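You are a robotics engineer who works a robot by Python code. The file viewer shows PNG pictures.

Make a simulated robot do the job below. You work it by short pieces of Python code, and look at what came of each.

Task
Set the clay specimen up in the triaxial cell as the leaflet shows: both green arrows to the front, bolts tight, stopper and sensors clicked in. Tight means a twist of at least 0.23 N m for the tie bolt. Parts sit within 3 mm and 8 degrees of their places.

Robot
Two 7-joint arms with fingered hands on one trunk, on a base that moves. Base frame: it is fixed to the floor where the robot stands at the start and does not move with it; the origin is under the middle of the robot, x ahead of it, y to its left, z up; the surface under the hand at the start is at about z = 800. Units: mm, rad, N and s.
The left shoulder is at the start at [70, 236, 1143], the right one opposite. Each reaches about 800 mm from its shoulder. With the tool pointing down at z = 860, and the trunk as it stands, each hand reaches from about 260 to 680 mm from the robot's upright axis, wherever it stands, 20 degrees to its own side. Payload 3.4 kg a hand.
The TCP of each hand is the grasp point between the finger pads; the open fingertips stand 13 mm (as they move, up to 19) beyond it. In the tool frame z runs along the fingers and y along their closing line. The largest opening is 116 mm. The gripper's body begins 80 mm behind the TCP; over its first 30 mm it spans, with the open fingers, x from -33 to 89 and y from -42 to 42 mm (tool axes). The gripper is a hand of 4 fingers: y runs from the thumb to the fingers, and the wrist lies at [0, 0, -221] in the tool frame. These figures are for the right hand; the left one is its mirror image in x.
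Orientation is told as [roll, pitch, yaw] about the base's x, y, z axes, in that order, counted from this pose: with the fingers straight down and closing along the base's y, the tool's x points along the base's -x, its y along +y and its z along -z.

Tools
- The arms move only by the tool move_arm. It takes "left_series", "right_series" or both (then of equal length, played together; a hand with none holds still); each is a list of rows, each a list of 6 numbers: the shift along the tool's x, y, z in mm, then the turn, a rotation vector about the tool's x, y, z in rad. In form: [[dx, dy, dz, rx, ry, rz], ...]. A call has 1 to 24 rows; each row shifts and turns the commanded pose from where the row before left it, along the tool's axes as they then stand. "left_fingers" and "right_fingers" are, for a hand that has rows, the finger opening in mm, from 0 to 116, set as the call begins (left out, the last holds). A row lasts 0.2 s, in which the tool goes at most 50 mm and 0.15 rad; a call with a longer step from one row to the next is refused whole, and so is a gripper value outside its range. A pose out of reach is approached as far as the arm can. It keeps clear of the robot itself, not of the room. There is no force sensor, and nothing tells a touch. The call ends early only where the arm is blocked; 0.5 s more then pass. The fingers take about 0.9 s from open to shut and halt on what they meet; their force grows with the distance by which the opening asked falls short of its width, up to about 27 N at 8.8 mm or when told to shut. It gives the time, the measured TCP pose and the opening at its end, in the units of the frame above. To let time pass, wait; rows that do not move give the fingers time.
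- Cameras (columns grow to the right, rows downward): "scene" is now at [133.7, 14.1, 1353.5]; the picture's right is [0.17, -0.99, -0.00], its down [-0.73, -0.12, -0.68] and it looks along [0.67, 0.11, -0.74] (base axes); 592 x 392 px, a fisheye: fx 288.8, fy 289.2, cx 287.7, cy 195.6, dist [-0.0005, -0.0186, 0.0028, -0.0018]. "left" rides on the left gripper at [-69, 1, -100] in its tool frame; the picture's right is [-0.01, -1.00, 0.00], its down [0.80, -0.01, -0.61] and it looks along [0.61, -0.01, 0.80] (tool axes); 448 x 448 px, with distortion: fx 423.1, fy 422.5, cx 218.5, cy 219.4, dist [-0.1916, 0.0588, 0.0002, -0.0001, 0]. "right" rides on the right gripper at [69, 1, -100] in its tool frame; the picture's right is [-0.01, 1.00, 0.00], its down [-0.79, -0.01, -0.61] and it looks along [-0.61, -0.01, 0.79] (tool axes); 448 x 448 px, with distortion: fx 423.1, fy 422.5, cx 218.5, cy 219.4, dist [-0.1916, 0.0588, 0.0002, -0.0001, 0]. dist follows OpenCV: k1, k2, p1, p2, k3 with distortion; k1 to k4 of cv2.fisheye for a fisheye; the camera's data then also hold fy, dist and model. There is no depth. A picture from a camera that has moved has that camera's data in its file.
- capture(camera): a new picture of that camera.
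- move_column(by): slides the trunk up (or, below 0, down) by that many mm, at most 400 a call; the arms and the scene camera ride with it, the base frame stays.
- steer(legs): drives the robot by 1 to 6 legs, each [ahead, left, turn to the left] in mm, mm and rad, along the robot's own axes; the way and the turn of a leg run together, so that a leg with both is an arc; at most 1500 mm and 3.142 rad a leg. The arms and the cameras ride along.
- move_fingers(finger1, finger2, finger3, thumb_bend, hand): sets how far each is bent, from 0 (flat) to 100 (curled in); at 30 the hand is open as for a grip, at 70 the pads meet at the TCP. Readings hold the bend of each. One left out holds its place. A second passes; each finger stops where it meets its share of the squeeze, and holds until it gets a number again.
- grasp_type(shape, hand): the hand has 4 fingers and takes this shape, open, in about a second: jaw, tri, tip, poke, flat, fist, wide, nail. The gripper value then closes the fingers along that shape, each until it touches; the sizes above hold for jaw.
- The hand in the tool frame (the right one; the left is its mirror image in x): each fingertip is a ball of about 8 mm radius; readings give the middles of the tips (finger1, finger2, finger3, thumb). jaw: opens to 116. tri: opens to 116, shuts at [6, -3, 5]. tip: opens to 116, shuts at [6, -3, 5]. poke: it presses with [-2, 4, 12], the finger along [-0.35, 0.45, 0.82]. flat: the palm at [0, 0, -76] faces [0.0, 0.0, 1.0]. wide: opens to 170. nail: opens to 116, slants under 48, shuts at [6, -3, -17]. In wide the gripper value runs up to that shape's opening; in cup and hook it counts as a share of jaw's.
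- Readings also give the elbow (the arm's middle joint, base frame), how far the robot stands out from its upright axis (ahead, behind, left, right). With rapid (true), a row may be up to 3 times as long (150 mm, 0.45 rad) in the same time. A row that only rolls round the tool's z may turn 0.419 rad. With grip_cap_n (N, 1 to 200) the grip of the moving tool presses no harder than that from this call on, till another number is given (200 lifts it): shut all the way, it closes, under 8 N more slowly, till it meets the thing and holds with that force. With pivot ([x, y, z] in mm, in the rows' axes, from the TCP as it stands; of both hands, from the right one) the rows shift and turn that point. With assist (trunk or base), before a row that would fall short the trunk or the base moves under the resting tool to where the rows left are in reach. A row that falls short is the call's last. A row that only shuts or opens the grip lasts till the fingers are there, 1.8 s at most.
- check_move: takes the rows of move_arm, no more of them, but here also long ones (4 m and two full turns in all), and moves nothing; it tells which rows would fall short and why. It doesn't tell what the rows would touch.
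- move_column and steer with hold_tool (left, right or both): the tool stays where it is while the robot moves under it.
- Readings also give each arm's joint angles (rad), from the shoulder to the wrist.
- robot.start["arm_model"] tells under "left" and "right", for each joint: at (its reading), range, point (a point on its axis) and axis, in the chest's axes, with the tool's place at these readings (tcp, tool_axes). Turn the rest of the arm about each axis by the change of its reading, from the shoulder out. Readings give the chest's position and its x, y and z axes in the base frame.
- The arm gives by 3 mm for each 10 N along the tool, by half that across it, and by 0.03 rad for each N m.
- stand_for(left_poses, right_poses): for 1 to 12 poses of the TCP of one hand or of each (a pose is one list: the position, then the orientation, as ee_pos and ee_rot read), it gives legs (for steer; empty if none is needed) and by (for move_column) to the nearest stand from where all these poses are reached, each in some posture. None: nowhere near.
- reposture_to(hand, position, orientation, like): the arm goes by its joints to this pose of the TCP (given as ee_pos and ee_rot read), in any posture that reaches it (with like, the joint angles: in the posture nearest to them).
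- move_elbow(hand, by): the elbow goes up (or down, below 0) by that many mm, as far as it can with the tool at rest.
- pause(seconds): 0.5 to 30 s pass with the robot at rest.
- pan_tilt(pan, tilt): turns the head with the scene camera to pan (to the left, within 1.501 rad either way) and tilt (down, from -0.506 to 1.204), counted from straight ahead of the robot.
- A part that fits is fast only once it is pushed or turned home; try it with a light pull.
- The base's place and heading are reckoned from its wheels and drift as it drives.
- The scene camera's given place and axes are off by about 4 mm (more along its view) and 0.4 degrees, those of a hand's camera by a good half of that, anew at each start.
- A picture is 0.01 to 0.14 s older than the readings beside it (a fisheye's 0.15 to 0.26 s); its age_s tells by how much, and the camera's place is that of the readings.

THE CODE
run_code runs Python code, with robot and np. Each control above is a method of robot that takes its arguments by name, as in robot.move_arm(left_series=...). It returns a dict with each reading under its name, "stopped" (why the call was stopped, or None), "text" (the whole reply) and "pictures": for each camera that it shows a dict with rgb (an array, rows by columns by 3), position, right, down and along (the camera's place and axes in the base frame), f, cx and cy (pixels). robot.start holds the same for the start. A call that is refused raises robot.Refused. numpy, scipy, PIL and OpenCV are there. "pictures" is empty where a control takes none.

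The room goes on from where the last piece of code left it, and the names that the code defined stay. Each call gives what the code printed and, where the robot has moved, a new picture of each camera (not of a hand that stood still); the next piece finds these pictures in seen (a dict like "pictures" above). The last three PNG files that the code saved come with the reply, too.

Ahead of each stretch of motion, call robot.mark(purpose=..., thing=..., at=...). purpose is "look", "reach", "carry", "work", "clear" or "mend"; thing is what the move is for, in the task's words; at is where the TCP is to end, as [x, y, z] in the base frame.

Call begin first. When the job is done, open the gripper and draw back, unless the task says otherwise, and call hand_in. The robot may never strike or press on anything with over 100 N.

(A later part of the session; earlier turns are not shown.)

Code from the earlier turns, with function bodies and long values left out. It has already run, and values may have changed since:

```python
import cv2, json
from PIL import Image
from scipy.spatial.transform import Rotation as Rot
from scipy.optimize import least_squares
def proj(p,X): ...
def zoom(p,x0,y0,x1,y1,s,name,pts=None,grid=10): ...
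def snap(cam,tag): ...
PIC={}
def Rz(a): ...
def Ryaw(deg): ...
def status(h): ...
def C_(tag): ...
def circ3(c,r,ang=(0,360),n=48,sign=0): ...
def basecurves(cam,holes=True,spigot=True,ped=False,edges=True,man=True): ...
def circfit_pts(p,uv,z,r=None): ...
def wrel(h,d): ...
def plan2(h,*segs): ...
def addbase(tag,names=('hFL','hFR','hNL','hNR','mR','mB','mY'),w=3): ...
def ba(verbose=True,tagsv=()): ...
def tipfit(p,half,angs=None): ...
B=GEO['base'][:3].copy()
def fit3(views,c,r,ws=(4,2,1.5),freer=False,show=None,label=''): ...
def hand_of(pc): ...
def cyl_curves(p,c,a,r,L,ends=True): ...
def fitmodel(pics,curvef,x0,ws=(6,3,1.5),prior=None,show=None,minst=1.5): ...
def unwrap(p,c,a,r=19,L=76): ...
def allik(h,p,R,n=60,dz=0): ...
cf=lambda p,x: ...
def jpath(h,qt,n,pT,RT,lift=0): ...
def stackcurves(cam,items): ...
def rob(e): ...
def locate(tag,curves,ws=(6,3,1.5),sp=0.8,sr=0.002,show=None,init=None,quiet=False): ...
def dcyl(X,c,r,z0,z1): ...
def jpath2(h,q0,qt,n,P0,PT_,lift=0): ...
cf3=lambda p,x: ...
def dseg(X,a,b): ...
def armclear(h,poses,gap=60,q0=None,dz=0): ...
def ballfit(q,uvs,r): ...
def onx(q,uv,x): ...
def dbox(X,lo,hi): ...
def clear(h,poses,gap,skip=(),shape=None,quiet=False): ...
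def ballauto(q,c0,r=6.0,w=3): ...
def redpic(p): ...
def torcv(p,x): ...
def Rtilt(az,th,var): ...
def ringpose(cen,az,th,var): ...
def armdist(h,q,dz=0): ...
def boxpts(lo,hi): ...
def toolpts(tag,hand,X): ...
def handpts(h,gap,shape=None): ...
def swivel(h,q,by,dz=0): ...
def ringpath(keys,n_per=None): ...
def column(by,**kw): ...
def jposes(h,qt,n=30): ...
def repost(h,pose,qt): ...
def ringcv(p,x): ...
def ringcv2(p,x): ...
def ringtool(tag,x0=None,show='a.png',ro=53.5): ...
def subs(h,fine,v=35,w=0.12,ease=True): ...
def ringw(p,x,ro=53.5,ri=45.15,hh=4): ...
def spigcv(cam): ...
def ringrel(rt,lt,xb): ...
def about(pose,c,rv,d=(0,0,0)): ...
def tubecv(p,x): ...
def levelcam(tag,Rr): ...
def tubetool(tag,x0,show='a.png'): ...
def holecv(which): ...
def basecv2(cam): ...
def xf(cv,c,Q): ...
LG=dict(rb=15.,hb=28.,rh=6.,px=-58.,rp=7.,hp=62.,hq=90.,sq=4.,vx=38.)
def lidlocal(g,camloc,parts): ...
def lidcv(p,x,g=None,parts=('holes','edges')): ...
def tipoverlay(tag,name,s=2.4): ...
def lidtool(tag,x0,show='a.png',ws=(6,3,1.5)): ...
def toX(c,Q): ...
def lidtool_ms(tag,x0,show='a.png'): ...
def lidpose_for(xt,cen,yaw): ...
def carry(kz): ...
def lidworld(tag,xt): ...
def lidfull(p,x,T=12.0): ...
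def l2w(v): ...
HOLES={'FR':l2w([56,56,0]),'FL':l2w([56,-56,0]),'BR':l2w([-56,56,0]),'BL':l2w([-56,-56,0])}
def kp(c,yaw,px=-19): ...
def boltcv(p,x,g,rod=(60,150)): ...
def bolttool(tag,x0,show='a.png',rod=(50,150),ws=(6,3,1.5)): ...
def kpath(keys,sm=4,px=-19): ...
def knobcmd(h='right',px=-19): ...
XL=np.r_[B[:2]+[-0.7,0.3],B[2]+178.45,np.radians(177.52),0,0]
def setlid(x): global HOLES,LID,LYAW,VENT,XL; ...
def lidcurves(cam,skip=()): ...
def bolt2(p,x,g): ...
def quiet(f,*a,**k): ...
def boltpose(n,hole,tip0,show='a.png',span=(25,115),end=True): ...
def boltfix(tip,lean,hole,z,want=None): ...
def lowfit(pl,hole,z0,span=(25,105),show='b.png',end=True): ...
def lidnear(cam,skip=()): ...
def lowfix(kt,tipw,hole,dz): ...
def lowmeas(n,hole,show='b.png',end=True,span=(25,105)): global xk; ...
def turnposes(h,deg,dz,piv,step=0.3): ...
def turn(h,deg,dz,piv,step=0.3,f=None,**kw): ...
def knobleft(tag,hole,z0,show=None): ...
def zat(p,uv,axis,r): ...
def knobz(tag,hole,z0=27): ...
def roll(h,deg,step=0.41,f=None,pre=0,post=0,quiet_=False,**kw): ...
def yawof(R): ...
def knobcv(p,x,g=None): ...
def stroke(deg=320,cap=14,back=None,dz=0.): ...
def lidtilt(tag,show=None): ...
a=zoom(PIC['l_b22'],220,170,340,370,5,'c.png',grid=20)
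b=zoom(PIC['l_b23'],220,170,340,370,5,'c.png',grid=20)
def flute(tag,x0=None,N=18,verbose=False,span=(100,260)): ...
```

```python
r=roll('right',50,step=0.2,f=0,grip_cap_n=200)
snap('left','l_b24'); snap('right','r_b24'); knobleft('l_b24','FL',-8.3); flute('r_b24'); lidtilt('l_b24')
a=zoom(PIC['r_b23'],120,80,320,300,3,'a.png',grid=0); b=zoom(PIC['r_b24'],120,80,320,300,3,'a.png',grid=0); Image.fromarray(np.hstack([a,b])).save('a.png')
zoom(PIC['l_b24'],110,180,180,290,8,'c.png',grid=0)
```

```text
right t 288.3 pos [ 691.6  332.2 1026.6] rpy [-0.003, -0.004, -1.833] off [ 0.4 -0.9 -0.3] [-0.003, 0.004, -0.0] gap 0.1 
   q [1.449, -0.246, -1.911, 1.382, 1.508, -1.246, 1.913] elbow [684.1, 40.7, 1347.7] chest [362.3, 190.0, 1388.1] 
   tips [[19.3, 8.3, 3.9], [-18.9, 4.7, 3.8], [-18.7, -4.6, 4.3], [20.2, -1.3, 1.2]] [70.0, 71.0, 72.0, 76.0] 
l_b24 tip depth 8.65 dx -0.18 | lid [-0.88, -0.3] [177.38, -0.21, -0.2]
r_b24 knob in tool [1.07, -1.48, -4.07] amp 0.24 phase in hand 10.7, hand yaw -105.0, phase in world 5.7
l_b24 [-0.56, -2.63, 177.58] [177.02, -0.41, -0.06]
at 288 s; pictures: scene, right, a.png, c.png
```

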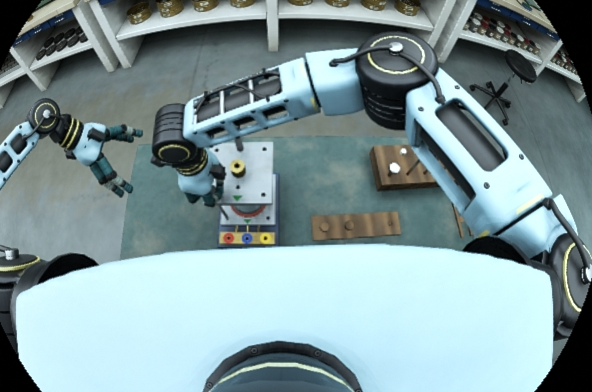

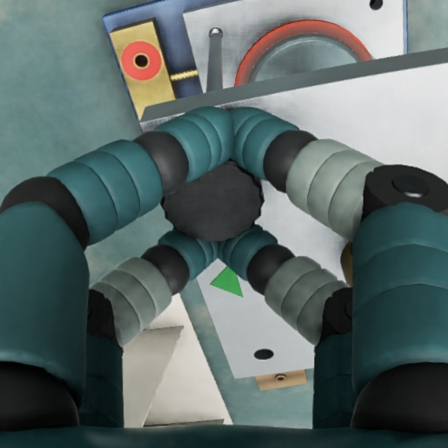

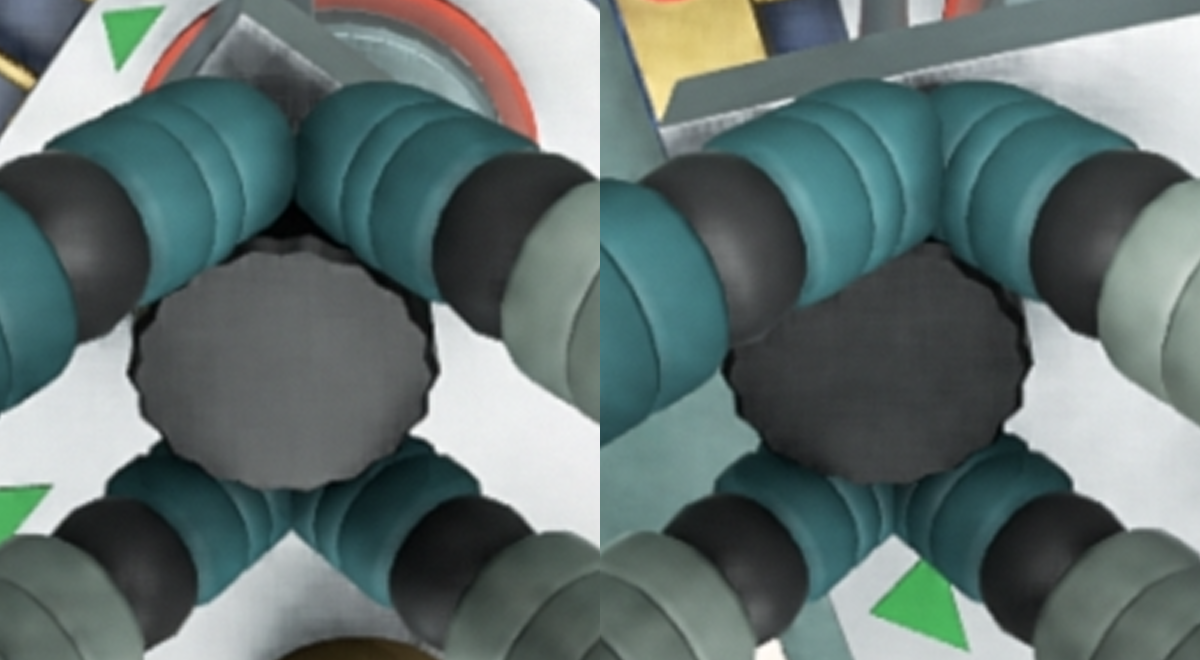

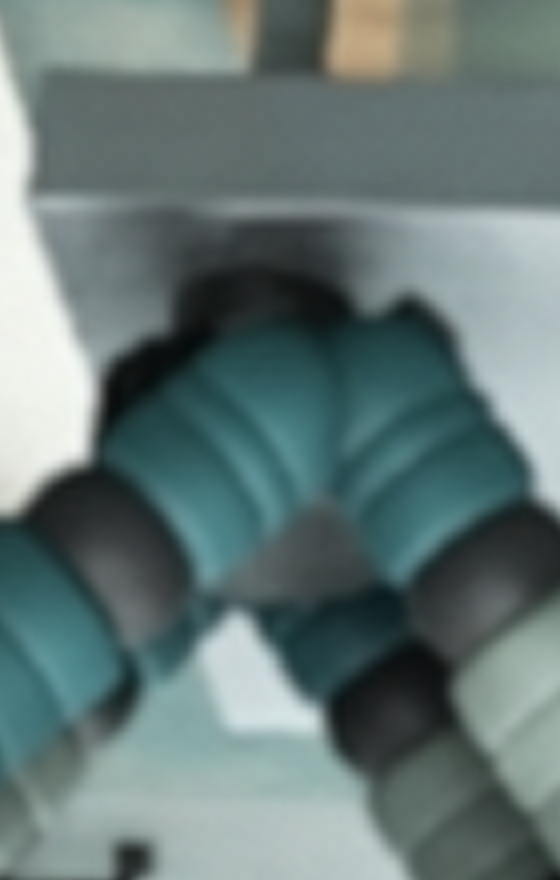

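```python
r=roll('right',50,step=0.2)
snap('left','l_b25'); snap('right','r_b25'); knobleft('l_b25','FL',-8.6); flute('r_b25'); lidtilt('l_b25')
a=zoom(PIC['r_b24'],120,80,320,300,3,'a.png',grid=0); b=zoom(PIC['r_b25'],120,80,320,300,3,'a.png',grid=0); Image.fromarray(np.hstack([a,b])).save('a.png')
a=zoom(PIC['l_b22'],100,170,340,370,3,'c.png',grid=20); b=zoom(PIC['l_b25'],100,170,340,370,3,'c.png',grid=20); Image.fromarray(np.hstack([a,b])).save('c.png')
```

```text
right t 290.1 pos [ 690.   331.  1028.6] rpy [0.006, -0.007, -2.703] off [-1.2 -2.1  1.7] [-0.008, 0.004, 0.002] gap 0.1 
   q [1.415, -0.241, -1.892, 1.375, 1.475, -1.271, 2.78] elbow [681.1, 41.4, 1341.0] chest [361.2, 188.2, 1391.2] 
   tips [[19.3, 8.3, 3.9], [-18.9, 4.7, 3.8], [-18.7, -4.6, 4.3], [20.2, -1.3, 1.2]] [70.0, 71.0, 72.0, 76.0] 
l_b25 tip depth 8.69 dx -0.23 | lid [-0.81, -0.5] [177.26, -0.27, -0.11]
r_b25 knob in tool [0.68, -1.28, -3.8] amp 0.26 phase in hand 13.2, hand yaw -154.9, phase in world 18.3
l_b25 [-0.61, -2.21, 177.78] [177.11, -0.39, -0.09]
at 290 s; pictures: scene, right, a.png, c.png
```

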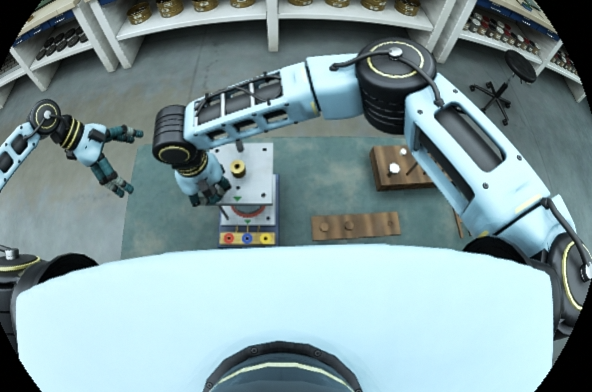

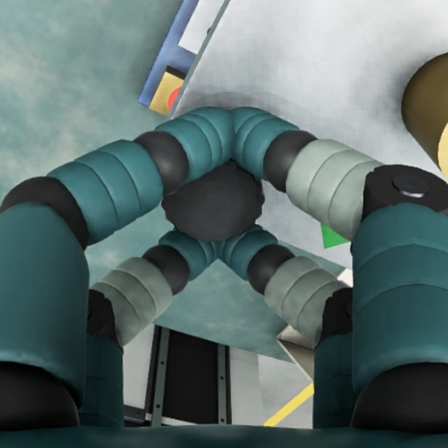

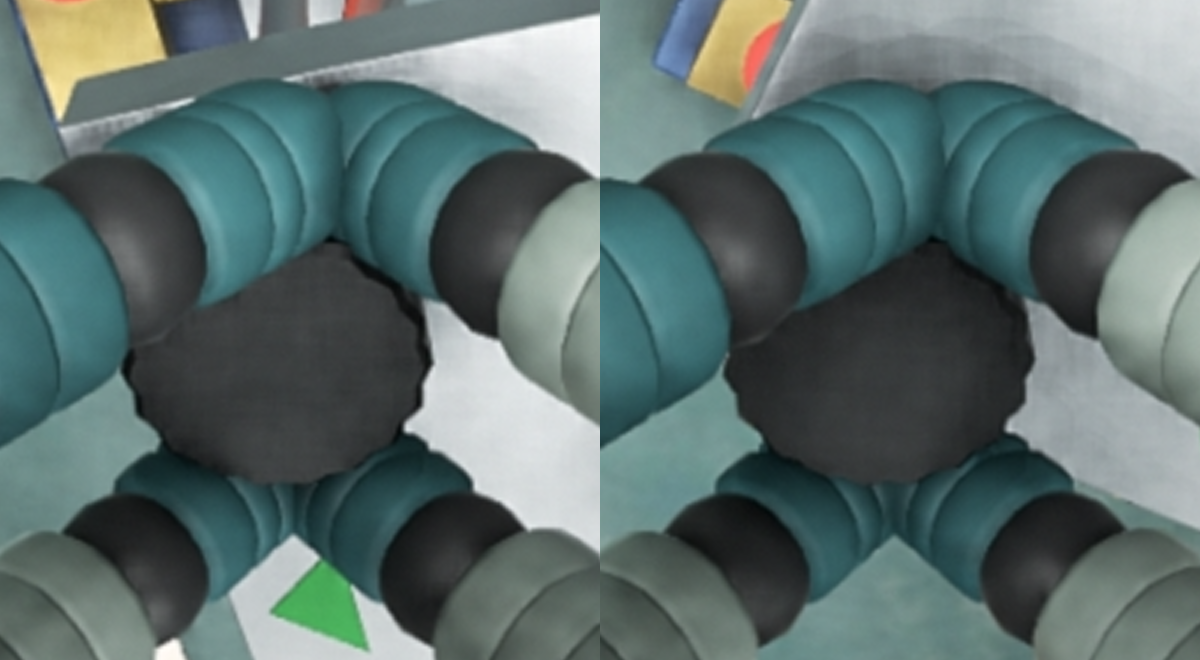

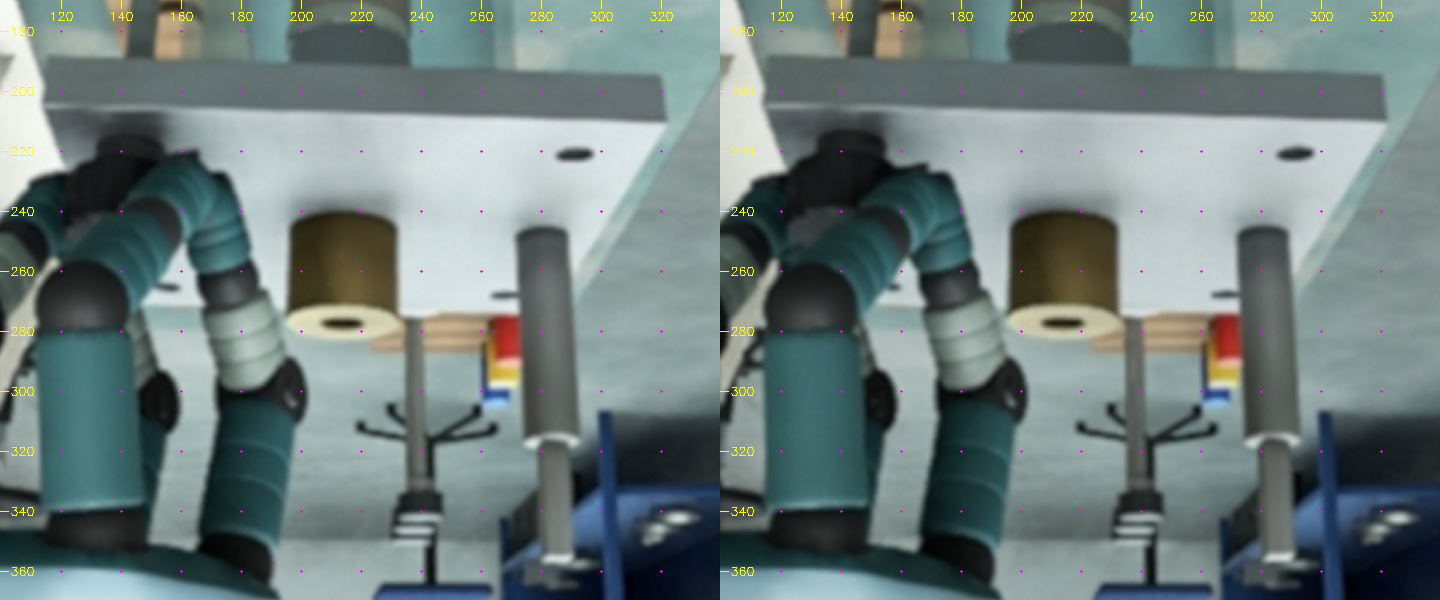

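```python
roll('right',-150,f=34,pre=1,quiet_=True)
snap('right','r_b26'); flute('r_b26'); status('right')
r=roll('right',30,step=0.14,f=0,pre=3,grip_cap_n=200)
snap('left','l_b27'); snap('right','r_b27'); knobleft('l_b27','FL',-8.6); flute('r_b27')
a=zoom(PIC['r_b26'],120,80,320,300,3,'a.png',grid=0); b=zoom(PIC['r_b27'],120,80,320,300,3,'a.png',grid=0); Image.fromarray(np.hstack([a,b])).save('a.png')
```

```text
r_b26 knob in tool [-0.46, -0.41, -3.27] amp 0.27 phase in hand 16.2, hand yaw -4.9, phase in world 11.4
right t 293.2 pos [ 688.5  333.6 1026.5] rpy [-0.007, -0.002, -0.085] off [-2.7  0.5 -0.4] [-0.007, -0.001, 0.002] gap 35.0 
   q [1.457, -0.255, -1.925, 1.377, 1.52, -1.234, 0.166] elbow [681.8, 45.6, 1351.1] chest [361.6, 190.8, 1390.7] 
   tips [[18.8, 25.2, 3.5], [-19.8, 25.8, 4.6], [-18.6, -25.2, 5.2], [18.5, -25.8, 3.3]] [58.0, 58.0, 58.0, 58.0] 
right t 296.4 pos [ 690.7  334.1 1025.1] rpy [-0.008, -0.002, -0.606] off [-0.5  1.  -1.8] [-0.008, 0.003, 0.005] gap 1.0 
   q [1.442, -0.255, -1.92, 1.37, 1.506, -1.241, 0.688] elbow [683.1, 42.7, 1348.3] chest [362.5, 191.4, 1392.8] 
   tips [[19.2, 7.0, 3.4], [-18.5, 4.9, 2.9], [-18.8, -6.0, 3.6], [20.4, -3.3, 2.3]] [71.0, 72.0, 72.0, 74.0] 
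l_b27 tip depth 8.85 dx -0.15 | lid [-1.1, 0.29] [177.34, -0.01, -0.34]
r_b27 knob in tool [0.52, -0.61, -4.87] amp 0.26 phase in hand 12.0, hand yaw -34.7, phase in world 17.3
at 296 s; pictures: scene, right, a.png
```

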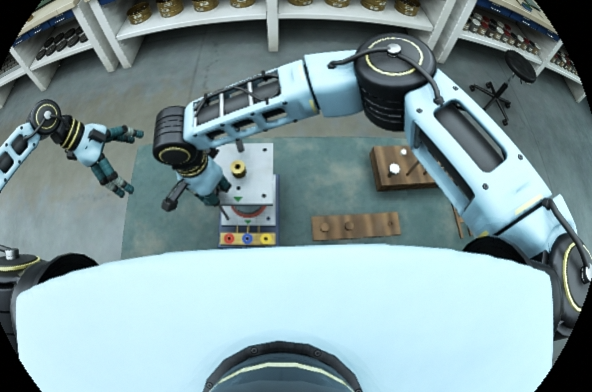

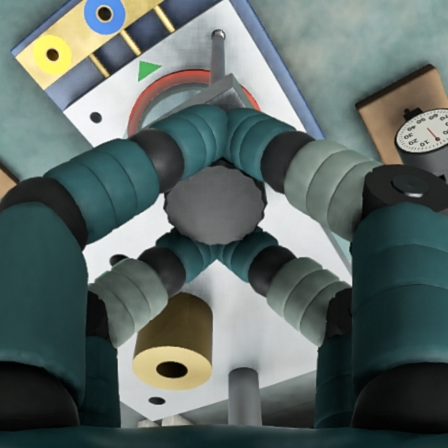

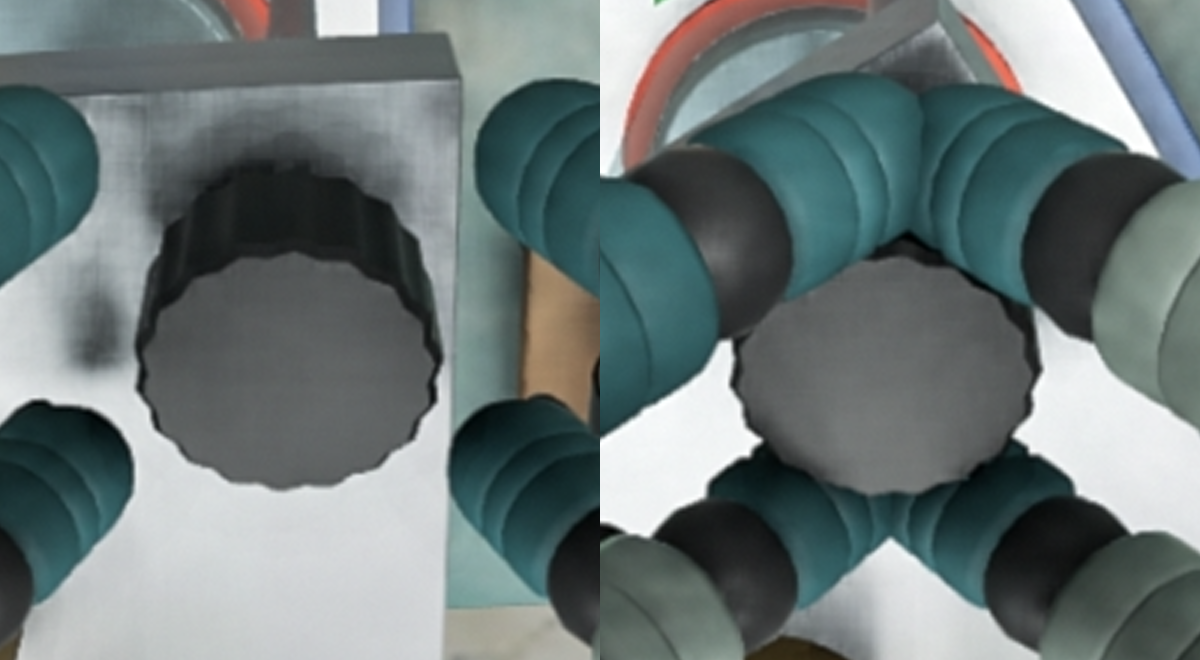

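```python
r=roll('right',30,step=0.18)
snap('left','l_b28'); snap('right','r_b28'); knobleft('l_b28','FL',-8.6); flute('r_b28')
a=zoom(PIC['r_b27'],120,80,320,300,3,'a.png',grid=0); b=zoom(PIC['r_b28'],120,80,320,300,3,'a.png',grid=0); Image.fromarray(np.hstack([a,b])).save('a.png')
a=zoom(PIC['l_b22'],220,170,340,370,5,'c.png',grid=20); b=zoom(PIC['l_b28'],220,170,340,370,5,'c.png',grid=20); Image.fromarray(np.hstack([a,b])).save('c.png')
```

```text
right t 297.5 pos [ 690.7  333.9 1024.9] rpy [-0.007, -0.001, -1.131] off [-0.5  0.8 -2. ] [-0.004, 0.006, 0.004] gap 1.0 
   q [1.433, -0.251, -1.916, 1.367, 1.501, -1.244, 1.208] elbow [684.2, 44.5, 1348.3] chest [362.1, 190.1, 1394.4] 
   tips [[19.2, 7.0, 3.4], [-18.5, 4.9, 2.9], [-18.8, -6.0, 3.6], [20.4, -3.3, 2.3]] [71.0, 72.0, 72.0, 74.0] 
l_b28 tip depth 9.01 dx -0.23 | lid [-1.12, 0.31] [177.35, -0.01, -0.4]
r_b28 knob in tool [0.51, -0.59, -4.94] amp 0.25 phase in hand 12.4, hand yaw -64.8, phase in world 7.6
at 298 s; pictures: scene, right, a.png, c.png
```

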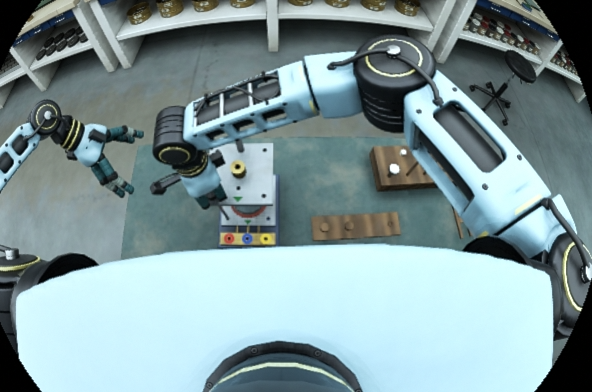

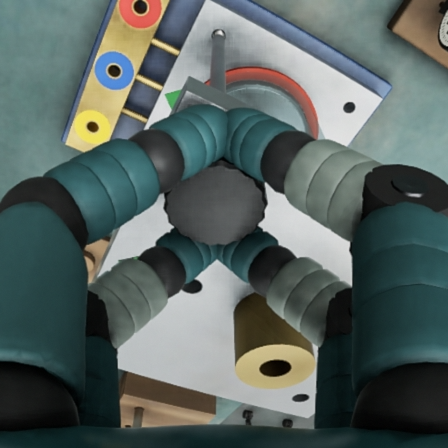

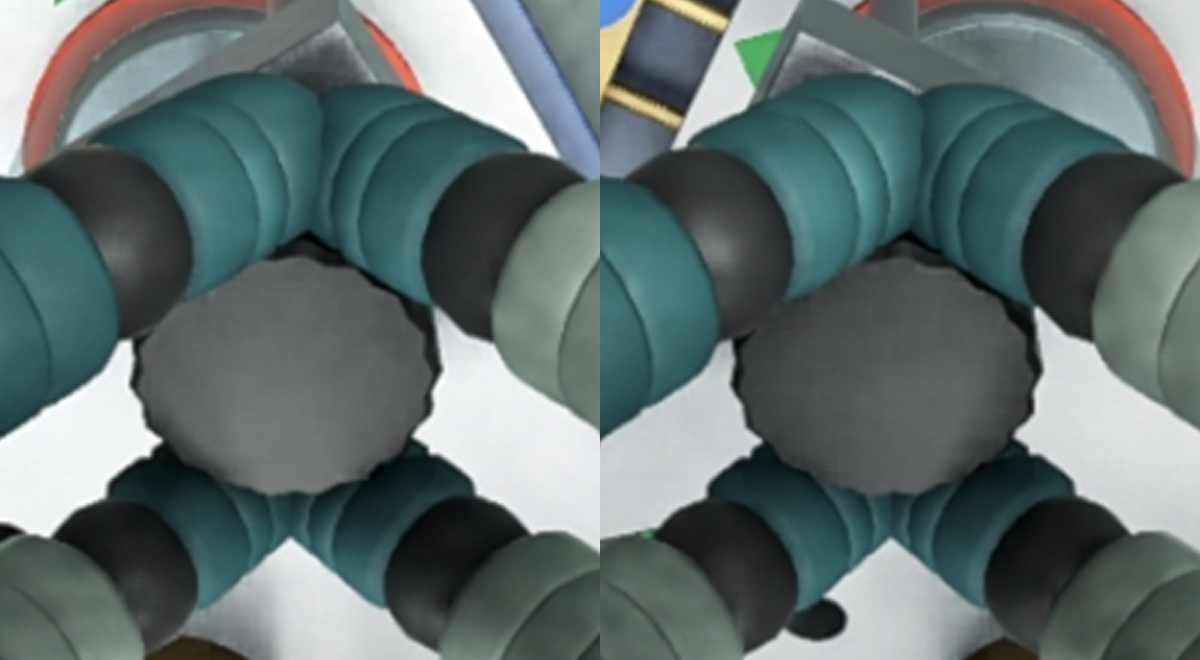

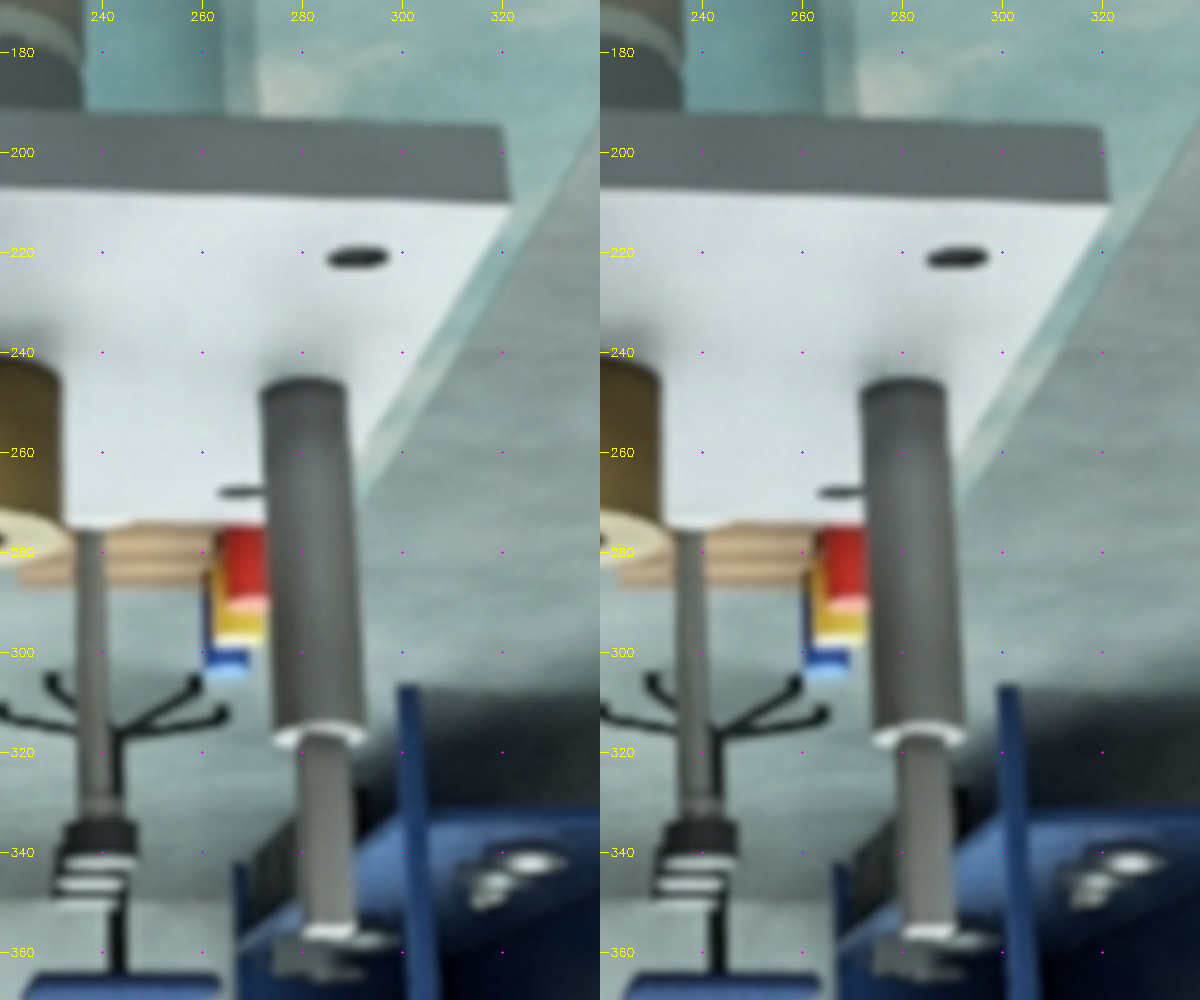

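```python
r=roll('right',90,step=0.2)
snap('left','l_b29'); snap('right','r_b29'); knobleft('l_b29','FL',-9.2); flute('r_b29')
a=zoom(PIC['r_b28'],120,80,320,300,3,'a.png',grid=0); b=zoom(PIC['r_b29'],120,80,320,300,3,'a.png',grid=0); Image.fromarray(np.hstack([a,b])).save('a.png')
a=zoom(PIC['l_b22'],100,170,340,370,3,'c.png',grid=20); b=zoom(PIC['l_b29'],100,170,340,370,3,'c.png',grid=20); Image.fromarray(np.hstack([a,b])).save('c.png')
```

```text
right t 300.1 pos [ 690.2  332.5 1024.5] rpy [0.002, -0.003, -2.707] off [-1.  -0.6 -2.4] [-0.003, 0.002, -0.002] gap 1.0 
   q [1.431, -0.243, -1.908, 1.384, 1.487, -1.25, 2.793] elbow [680.0, 43.1, 1344.1] chest [362.7, 191.5, 1390.1] 
   tips [[19.2, 7.0, 3.4], [-18.5, 4.9, 2.9], [-18.8, -6.0, 3.6], [20.4, -3.3, 2.3]] [71.0, 72.0, 72.0, 74.0] 
l_b29 tip depth 9.18 dx -0.19 | lid [-0.87, -0.42] [177.26, -0.24, -0.08]
r_b29 knob in tool [0.06, -0.47, -4.59] amp 0.27 phase in hand 12.3, hand yaw -155.1, phase in world 17.2
at 300 s; pictures: scene, right, a.png, c.png
```

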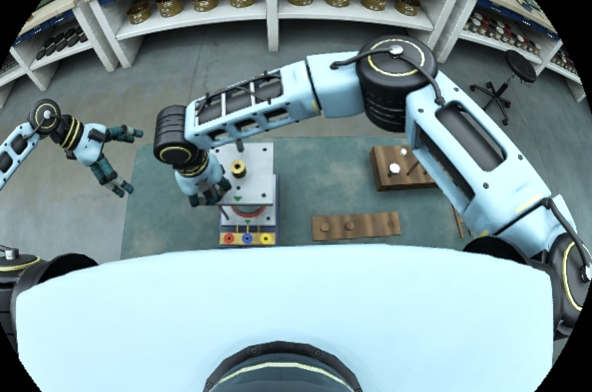

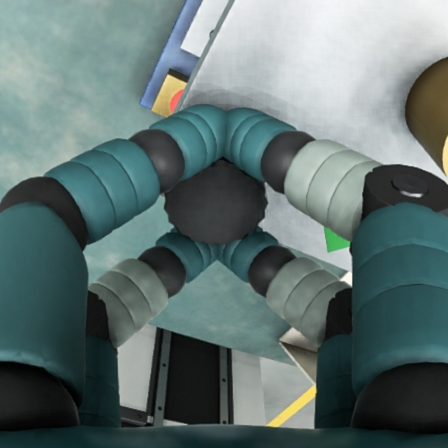

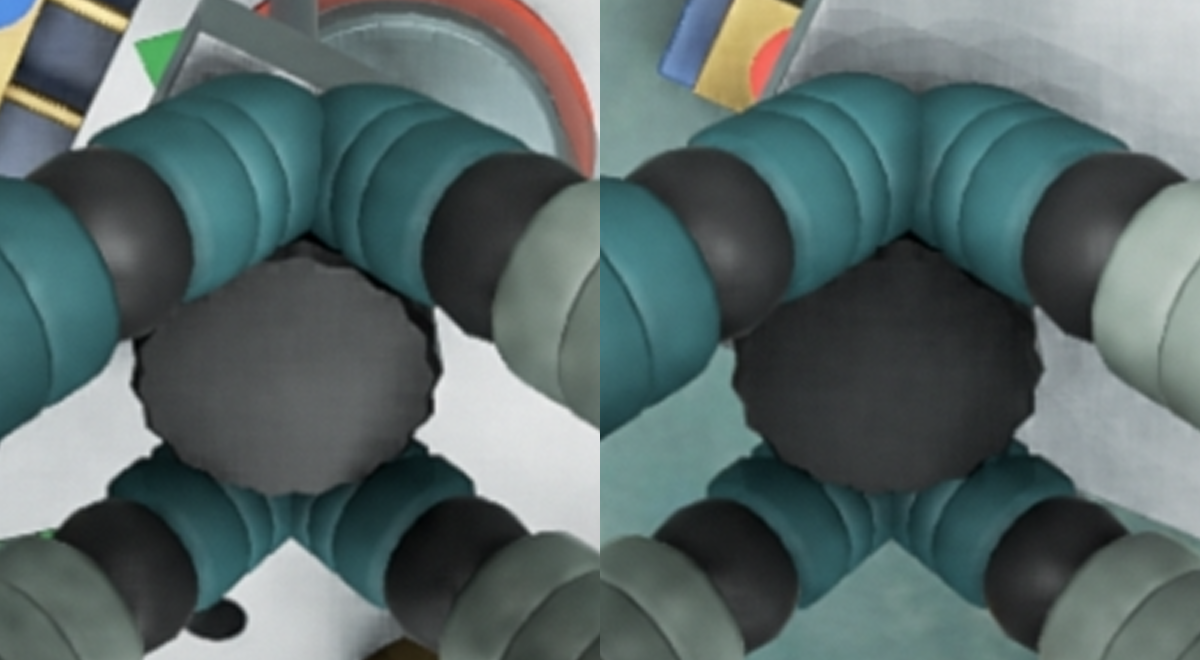

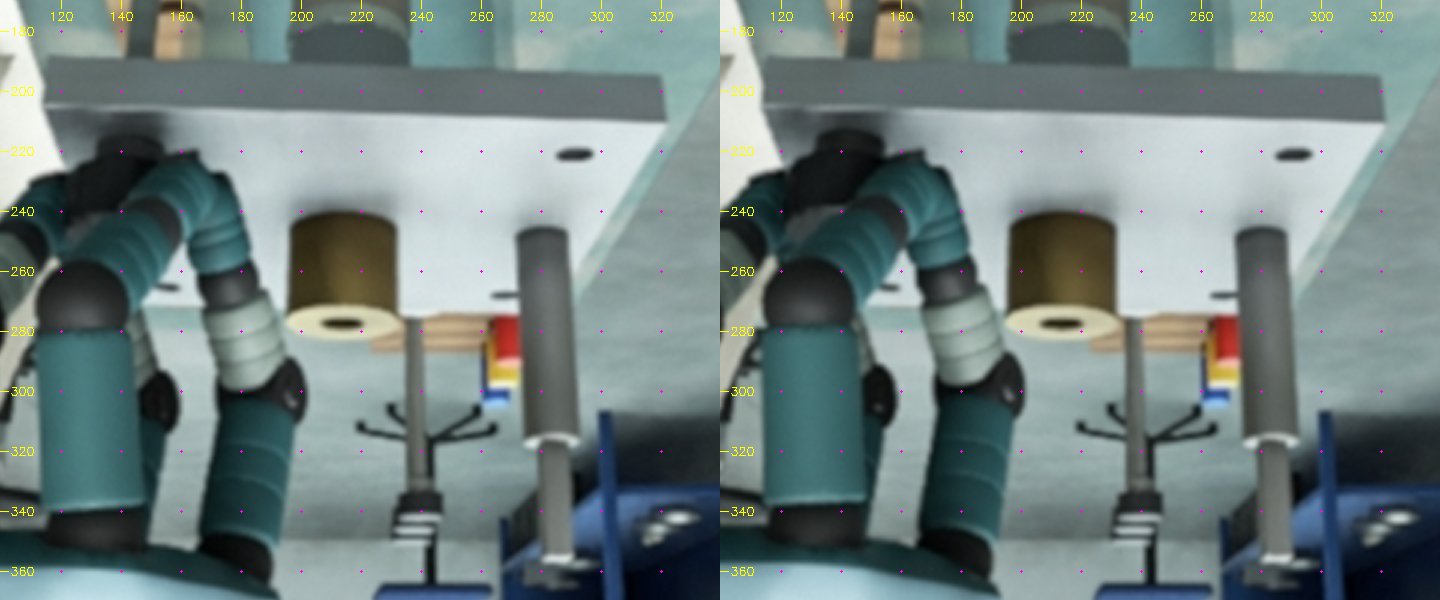

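```python
roll('right',-320,f=34,pre=1,quiet_=True)
snap('left','l_b30'); snap('right','r_b30'); flute('r_b30')
r=roll('right',130,step=0.25,f=0,pre=3,grip_cap_n=200)
snap('left','l_b31'); snap('right','r_b31'); knobleft('l_b31','FL',-9.5); flute('r_b31')
a=zoom(PIC['r_b30'],120,80,320,300,3,'a.png',grid=0); b=zoom(PIC['r_b31'],120,80,320,300,3,'a.png',grid=0); Image.fromarray(np.hstack([a,b])).save('a.png')
a=zoom(PIC['l_b30'],100,170,340,370,3,'c.png',grid=20); b=zoom(PIC['l_b31'],100,170,340,370,3,'c.png',grid=20); Image.fromarray(np.hstack([a,b])).save('c.png')
```

```text
r_b30 knob in tool [1.01, -0.17, -2.93] amp 0.28 phase in hand 10.5, hand yaw 165.2, phase in world 15.7
right t 309.1 pos [ 689.6  332.8 1025.6] rpy [0.0, 0.003, 0.617] off [-1.6 -0.3 -1.3] [-0.002, 0.002, 0.006] gap 0.0 
   q [1.454, -0.258, -1.937, 1.37, 1.522, -1.222, -0.536] elbow [683.1, 44.8, 1352.4] chest [362.4, 191.2, 1393.9] 
   tips [[18.6, 7.8, 3.0], [-19.1, 5.0, 2.9], [-18.7, -5.3, 3.2], [20.1, -3.8, 3.2]] [71.0, 72.0, 72.0, 72.0] 
l_b31 tip depth 9.38 dx -0.15 | lid [-1.08, -0.74] [177.41, -0.35, -0.41]
r_b31 knob in tool [0.76, -0.6, -3.9] amp 0.26 phase in hand 3.4, hand yaw 35.4, phase in world 18.7
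at 309 s; pictures: scene, right, a.png, c.png
```

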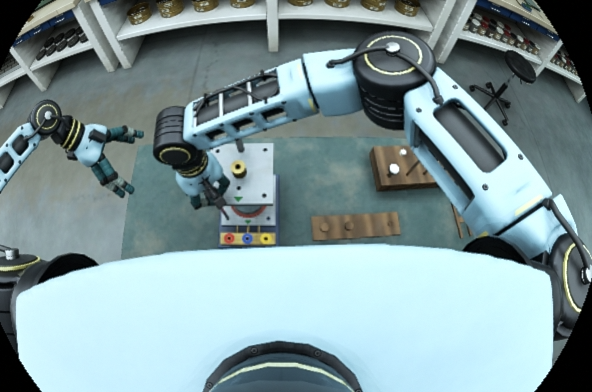

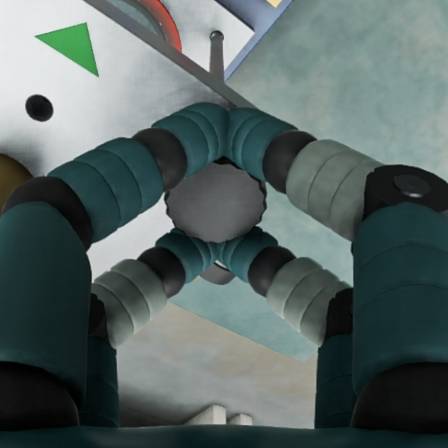

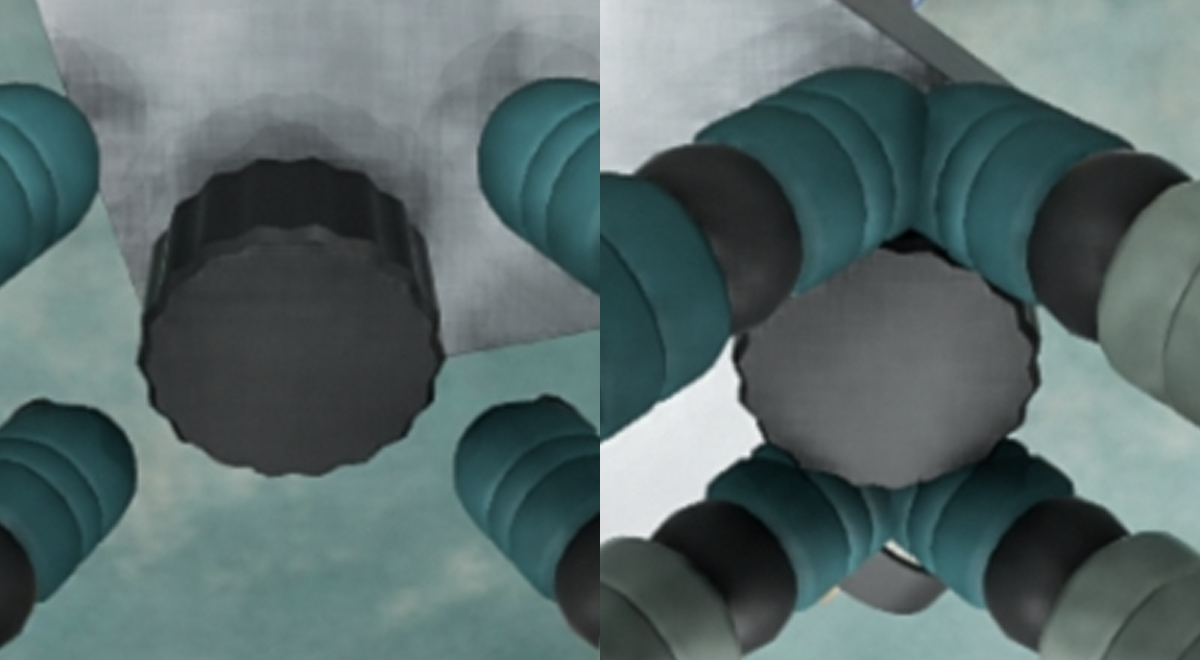

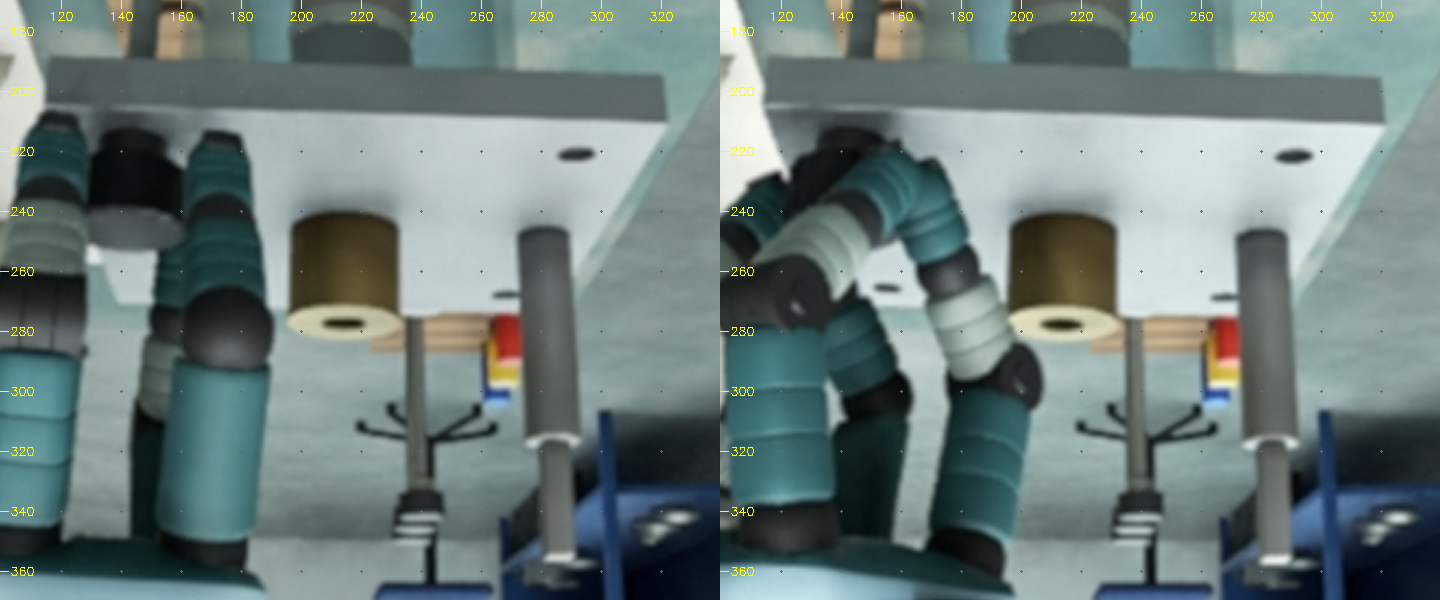

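```python
def holez(tag,ks=('BL','BR','FR')):
    pl=quiet(locate,tag,basecurves(C_(tag)['position'],spigot=False)); out={}
    for k in ks:
        c=VENT if k=='V' else HOLES[k]; cv=lambda p,y:[circ3(c+[y[0],0,y[1]],4.3,n=20,sign=1)] if k!='BR' else [circ3(c+[y[0],0,y[1]],4.3,(70,290),n=20,sign=1)]
        try: out[k]=quiet(fitmodel,[pl],cv,[0,0],ws=(2.5,1.5),prior=[3,3]).round(2).tolist()
        except Exception as e: out[k]=None
    print(tag,out)
for t in ('l_b0','l_b18','l_b22','l_b25','l_b28','l_b29','l_b30','l_b31'): holez(t)
```

```text
l_b0 {'BL': [-0.12, -0.27], 'BR': [-0.45, -0.12], 'FR': [0.02, 0.07]}
l_b18 {'BL': [-0.04, 0.41], 'BR': [-0.43, 0.23], 'FR': [0.0, 0.0]}
l_b22 {'BL': [-0.06, 0.44], 'BR': [-0.38, 0.26], 'FR': [0.45, 0.33]}
l_b25 {'BL': [-0.1, 0.32], 'BR': [-0.36, 0.3], 'FR': [0.27, 0.38]}
l_b28 {'BL': [-0.13, 0.29], 'BR': [-0.49, 0.37], 'FR': [-0.74, 0.26]}
l_b29 {'BL': [-0.17, 0.29], 'BR': [-0.44, 0.33], 'FR': [0.57, 0.35]}
l_b30 {'BL': [-0.19, 0.19], 'BR': [-0.42, 0.04], 'FR': [-0.28, -1.53]}
l_b31 {'BL': [-0.41, 0.56], 'BR': [-0.46, 0.73], 'FR': [0.18, 0.29]}
at 309 s; pictures: none, as the robot has not moved
```

```python
r=roll('right',10,step=0.1)
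snap('left','l_b32'); snap('right','r_b32'); knobleft('l_b32','FL',-9.5); flute('r_b32'); holez('l_b32')
a=zoom(PIC['r_b31'],120,80,320,300,3,'a.png',grid=0); b=zoom(PIC['r_b32'],120,80,320,300,3,'a.png',grid=0); Image.fromarray(np.hstack([a,b])).save('a.png')
```

```text
right t 310.1 pos [ 689.6  332.9 1025.7] rpy [-0.003, 0.003, 0.443] off [-1.6 -0.2 -1.2] [-0.004, 0.001, 0.007] gap 0.0 
   q [1.449, -0.257, -1.93, 1.372, 1.513, -1.229, -0.36] elbow [682.3, 43.8, 1354.2] chest [362.9, 191.4, 1393.8] 
   tips [[18.6, 7.8, 3.0], [-19.1, 5.0, 2.9], [-18.7, -5.3, 3.2], [20.2, -2.4, 3.2]] [71.0, 72.0, 72.0, 72.0] 
l_b32 tip depth 9.47 dx -0.15 | lid [-1.13, -1.68] [177.07, -0.49, -0.4]
r_b32 knob in tool [1.06, -0.65, -4.06] amp 0.27 phase in hand 3.1, hand yaw 25.4, phase in world 8.4
l_b32 {'BL': [-0.59, 1.05], 'BR': [-0.82, 1.36], 'FR': [0.14, 0.58]}
at 310 s; pictures: scene, right, a.png
```

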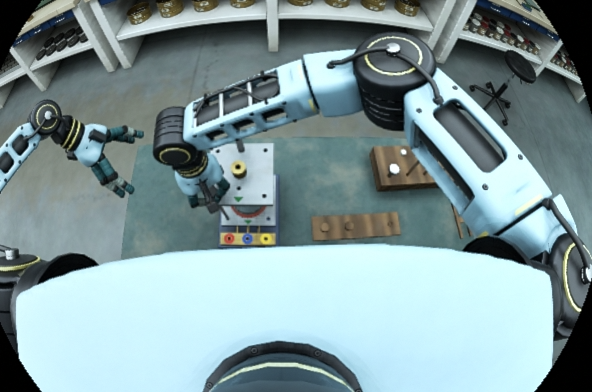

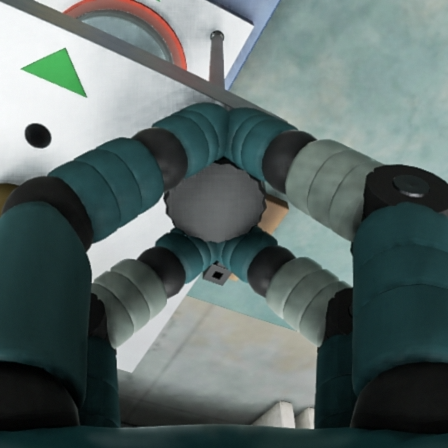

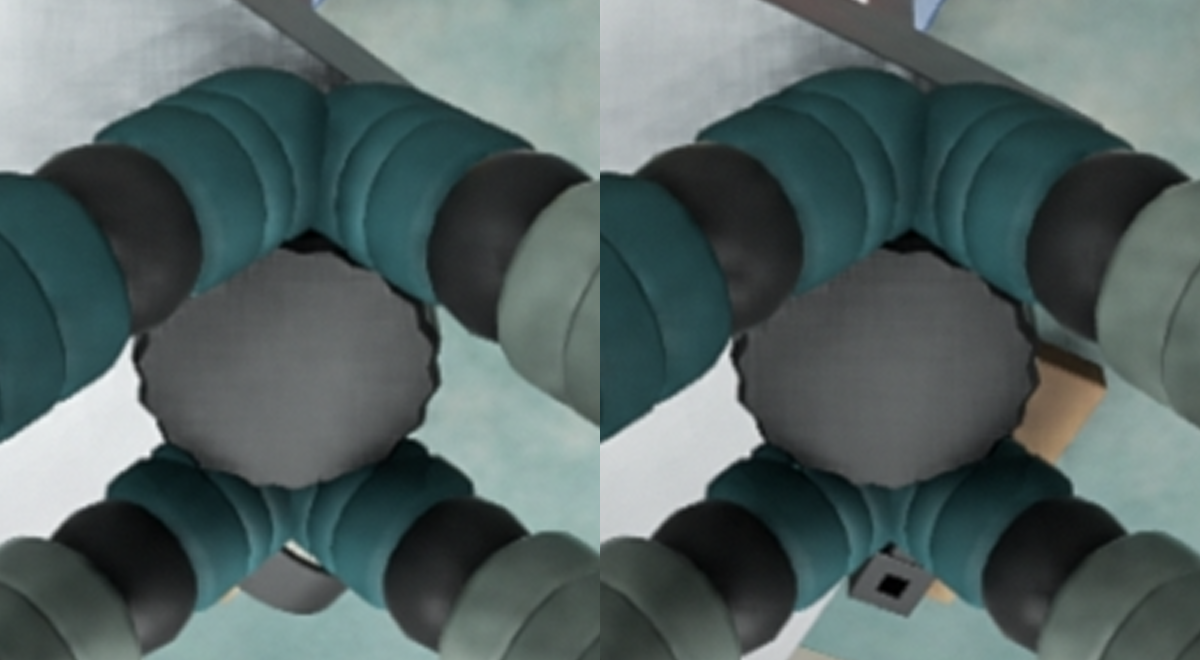

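```python
r=roll('right',-32,step=0.2,post=1)
snap('left','l_b33'); snap('right','r_b33'); knobleft('l_b33','FL',-9.3); flute('r_b33'); holez('l_b33')
```

```text
right t 311.3 pos [ 689.4  333.  1025.7] rpy [-0.001, 0.002, 1.002] off [-1.8 -0.1 -1.2] [-0.002, 0.0, 0.007] gap 0.0 
   q [1.471, -0.26, -1.936, 1.381, 1.536, -1.222, -0.915] elbow [682.2, 46.3, 1351.3] chest [363.3, 190.6, 1390.0] 
   tips [[18.6, 7.8, 3.0], [-18.9, 3.8, 2.8], [-19.4, -6.4, 2.6], [20.2, -2.4, 3.2]] [70.0, 72.0, 71.0, 71.0] 
l_b33 tip depth 9.43 dx -0.11 | lid [-1.58, -0.43] [176.46, -0.01, -0.46]
r_b33 knob in tool [0.1, -0.76, -3.02] amp 0.21 phase in hand 0.3, hand yaw 57.4, phase in world 17.7
l_b33 {'BL': [-0.15, 1.14], 'BR': [-1.76, 0.95], 'FR': [-1.82, -0.02]}
at 311 s; pictures: scene, right
```

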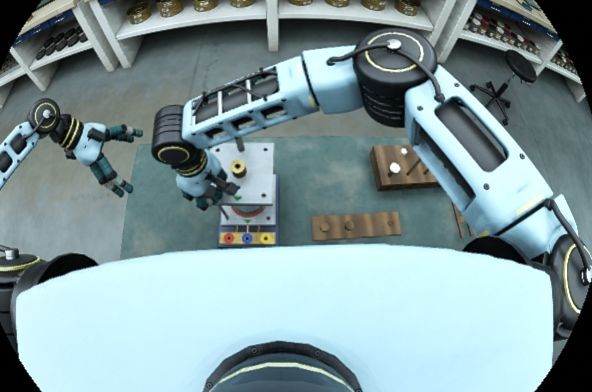

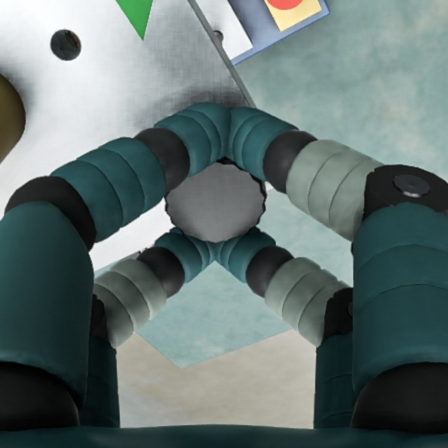

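```python
x=lidtilt('l_b33','a.png')
a=zoom(PIC['l_b30'],100,20,340,370,3,'c.png',grid=20); b=zoom(PIC['l_b33'],100,20,340,370,3,'c.png',grid=20); Image.fromarray(np.hstack([a,b])).save('c.png')
d=np.clip(128+3*(PIC['l_b33']['rgb'].astype(float)-PIC['l_b30']['rgb']),0,255).astype(np.uint8); zoom(d,80,0,360,380,2.8,'b.png',grid=0)
```

```text
l_b33 [-1.36, -1.65, 178.32] [176.3, -0.31, -0.18]
at 311 s; pictures: a.png, c.png, b.png
```

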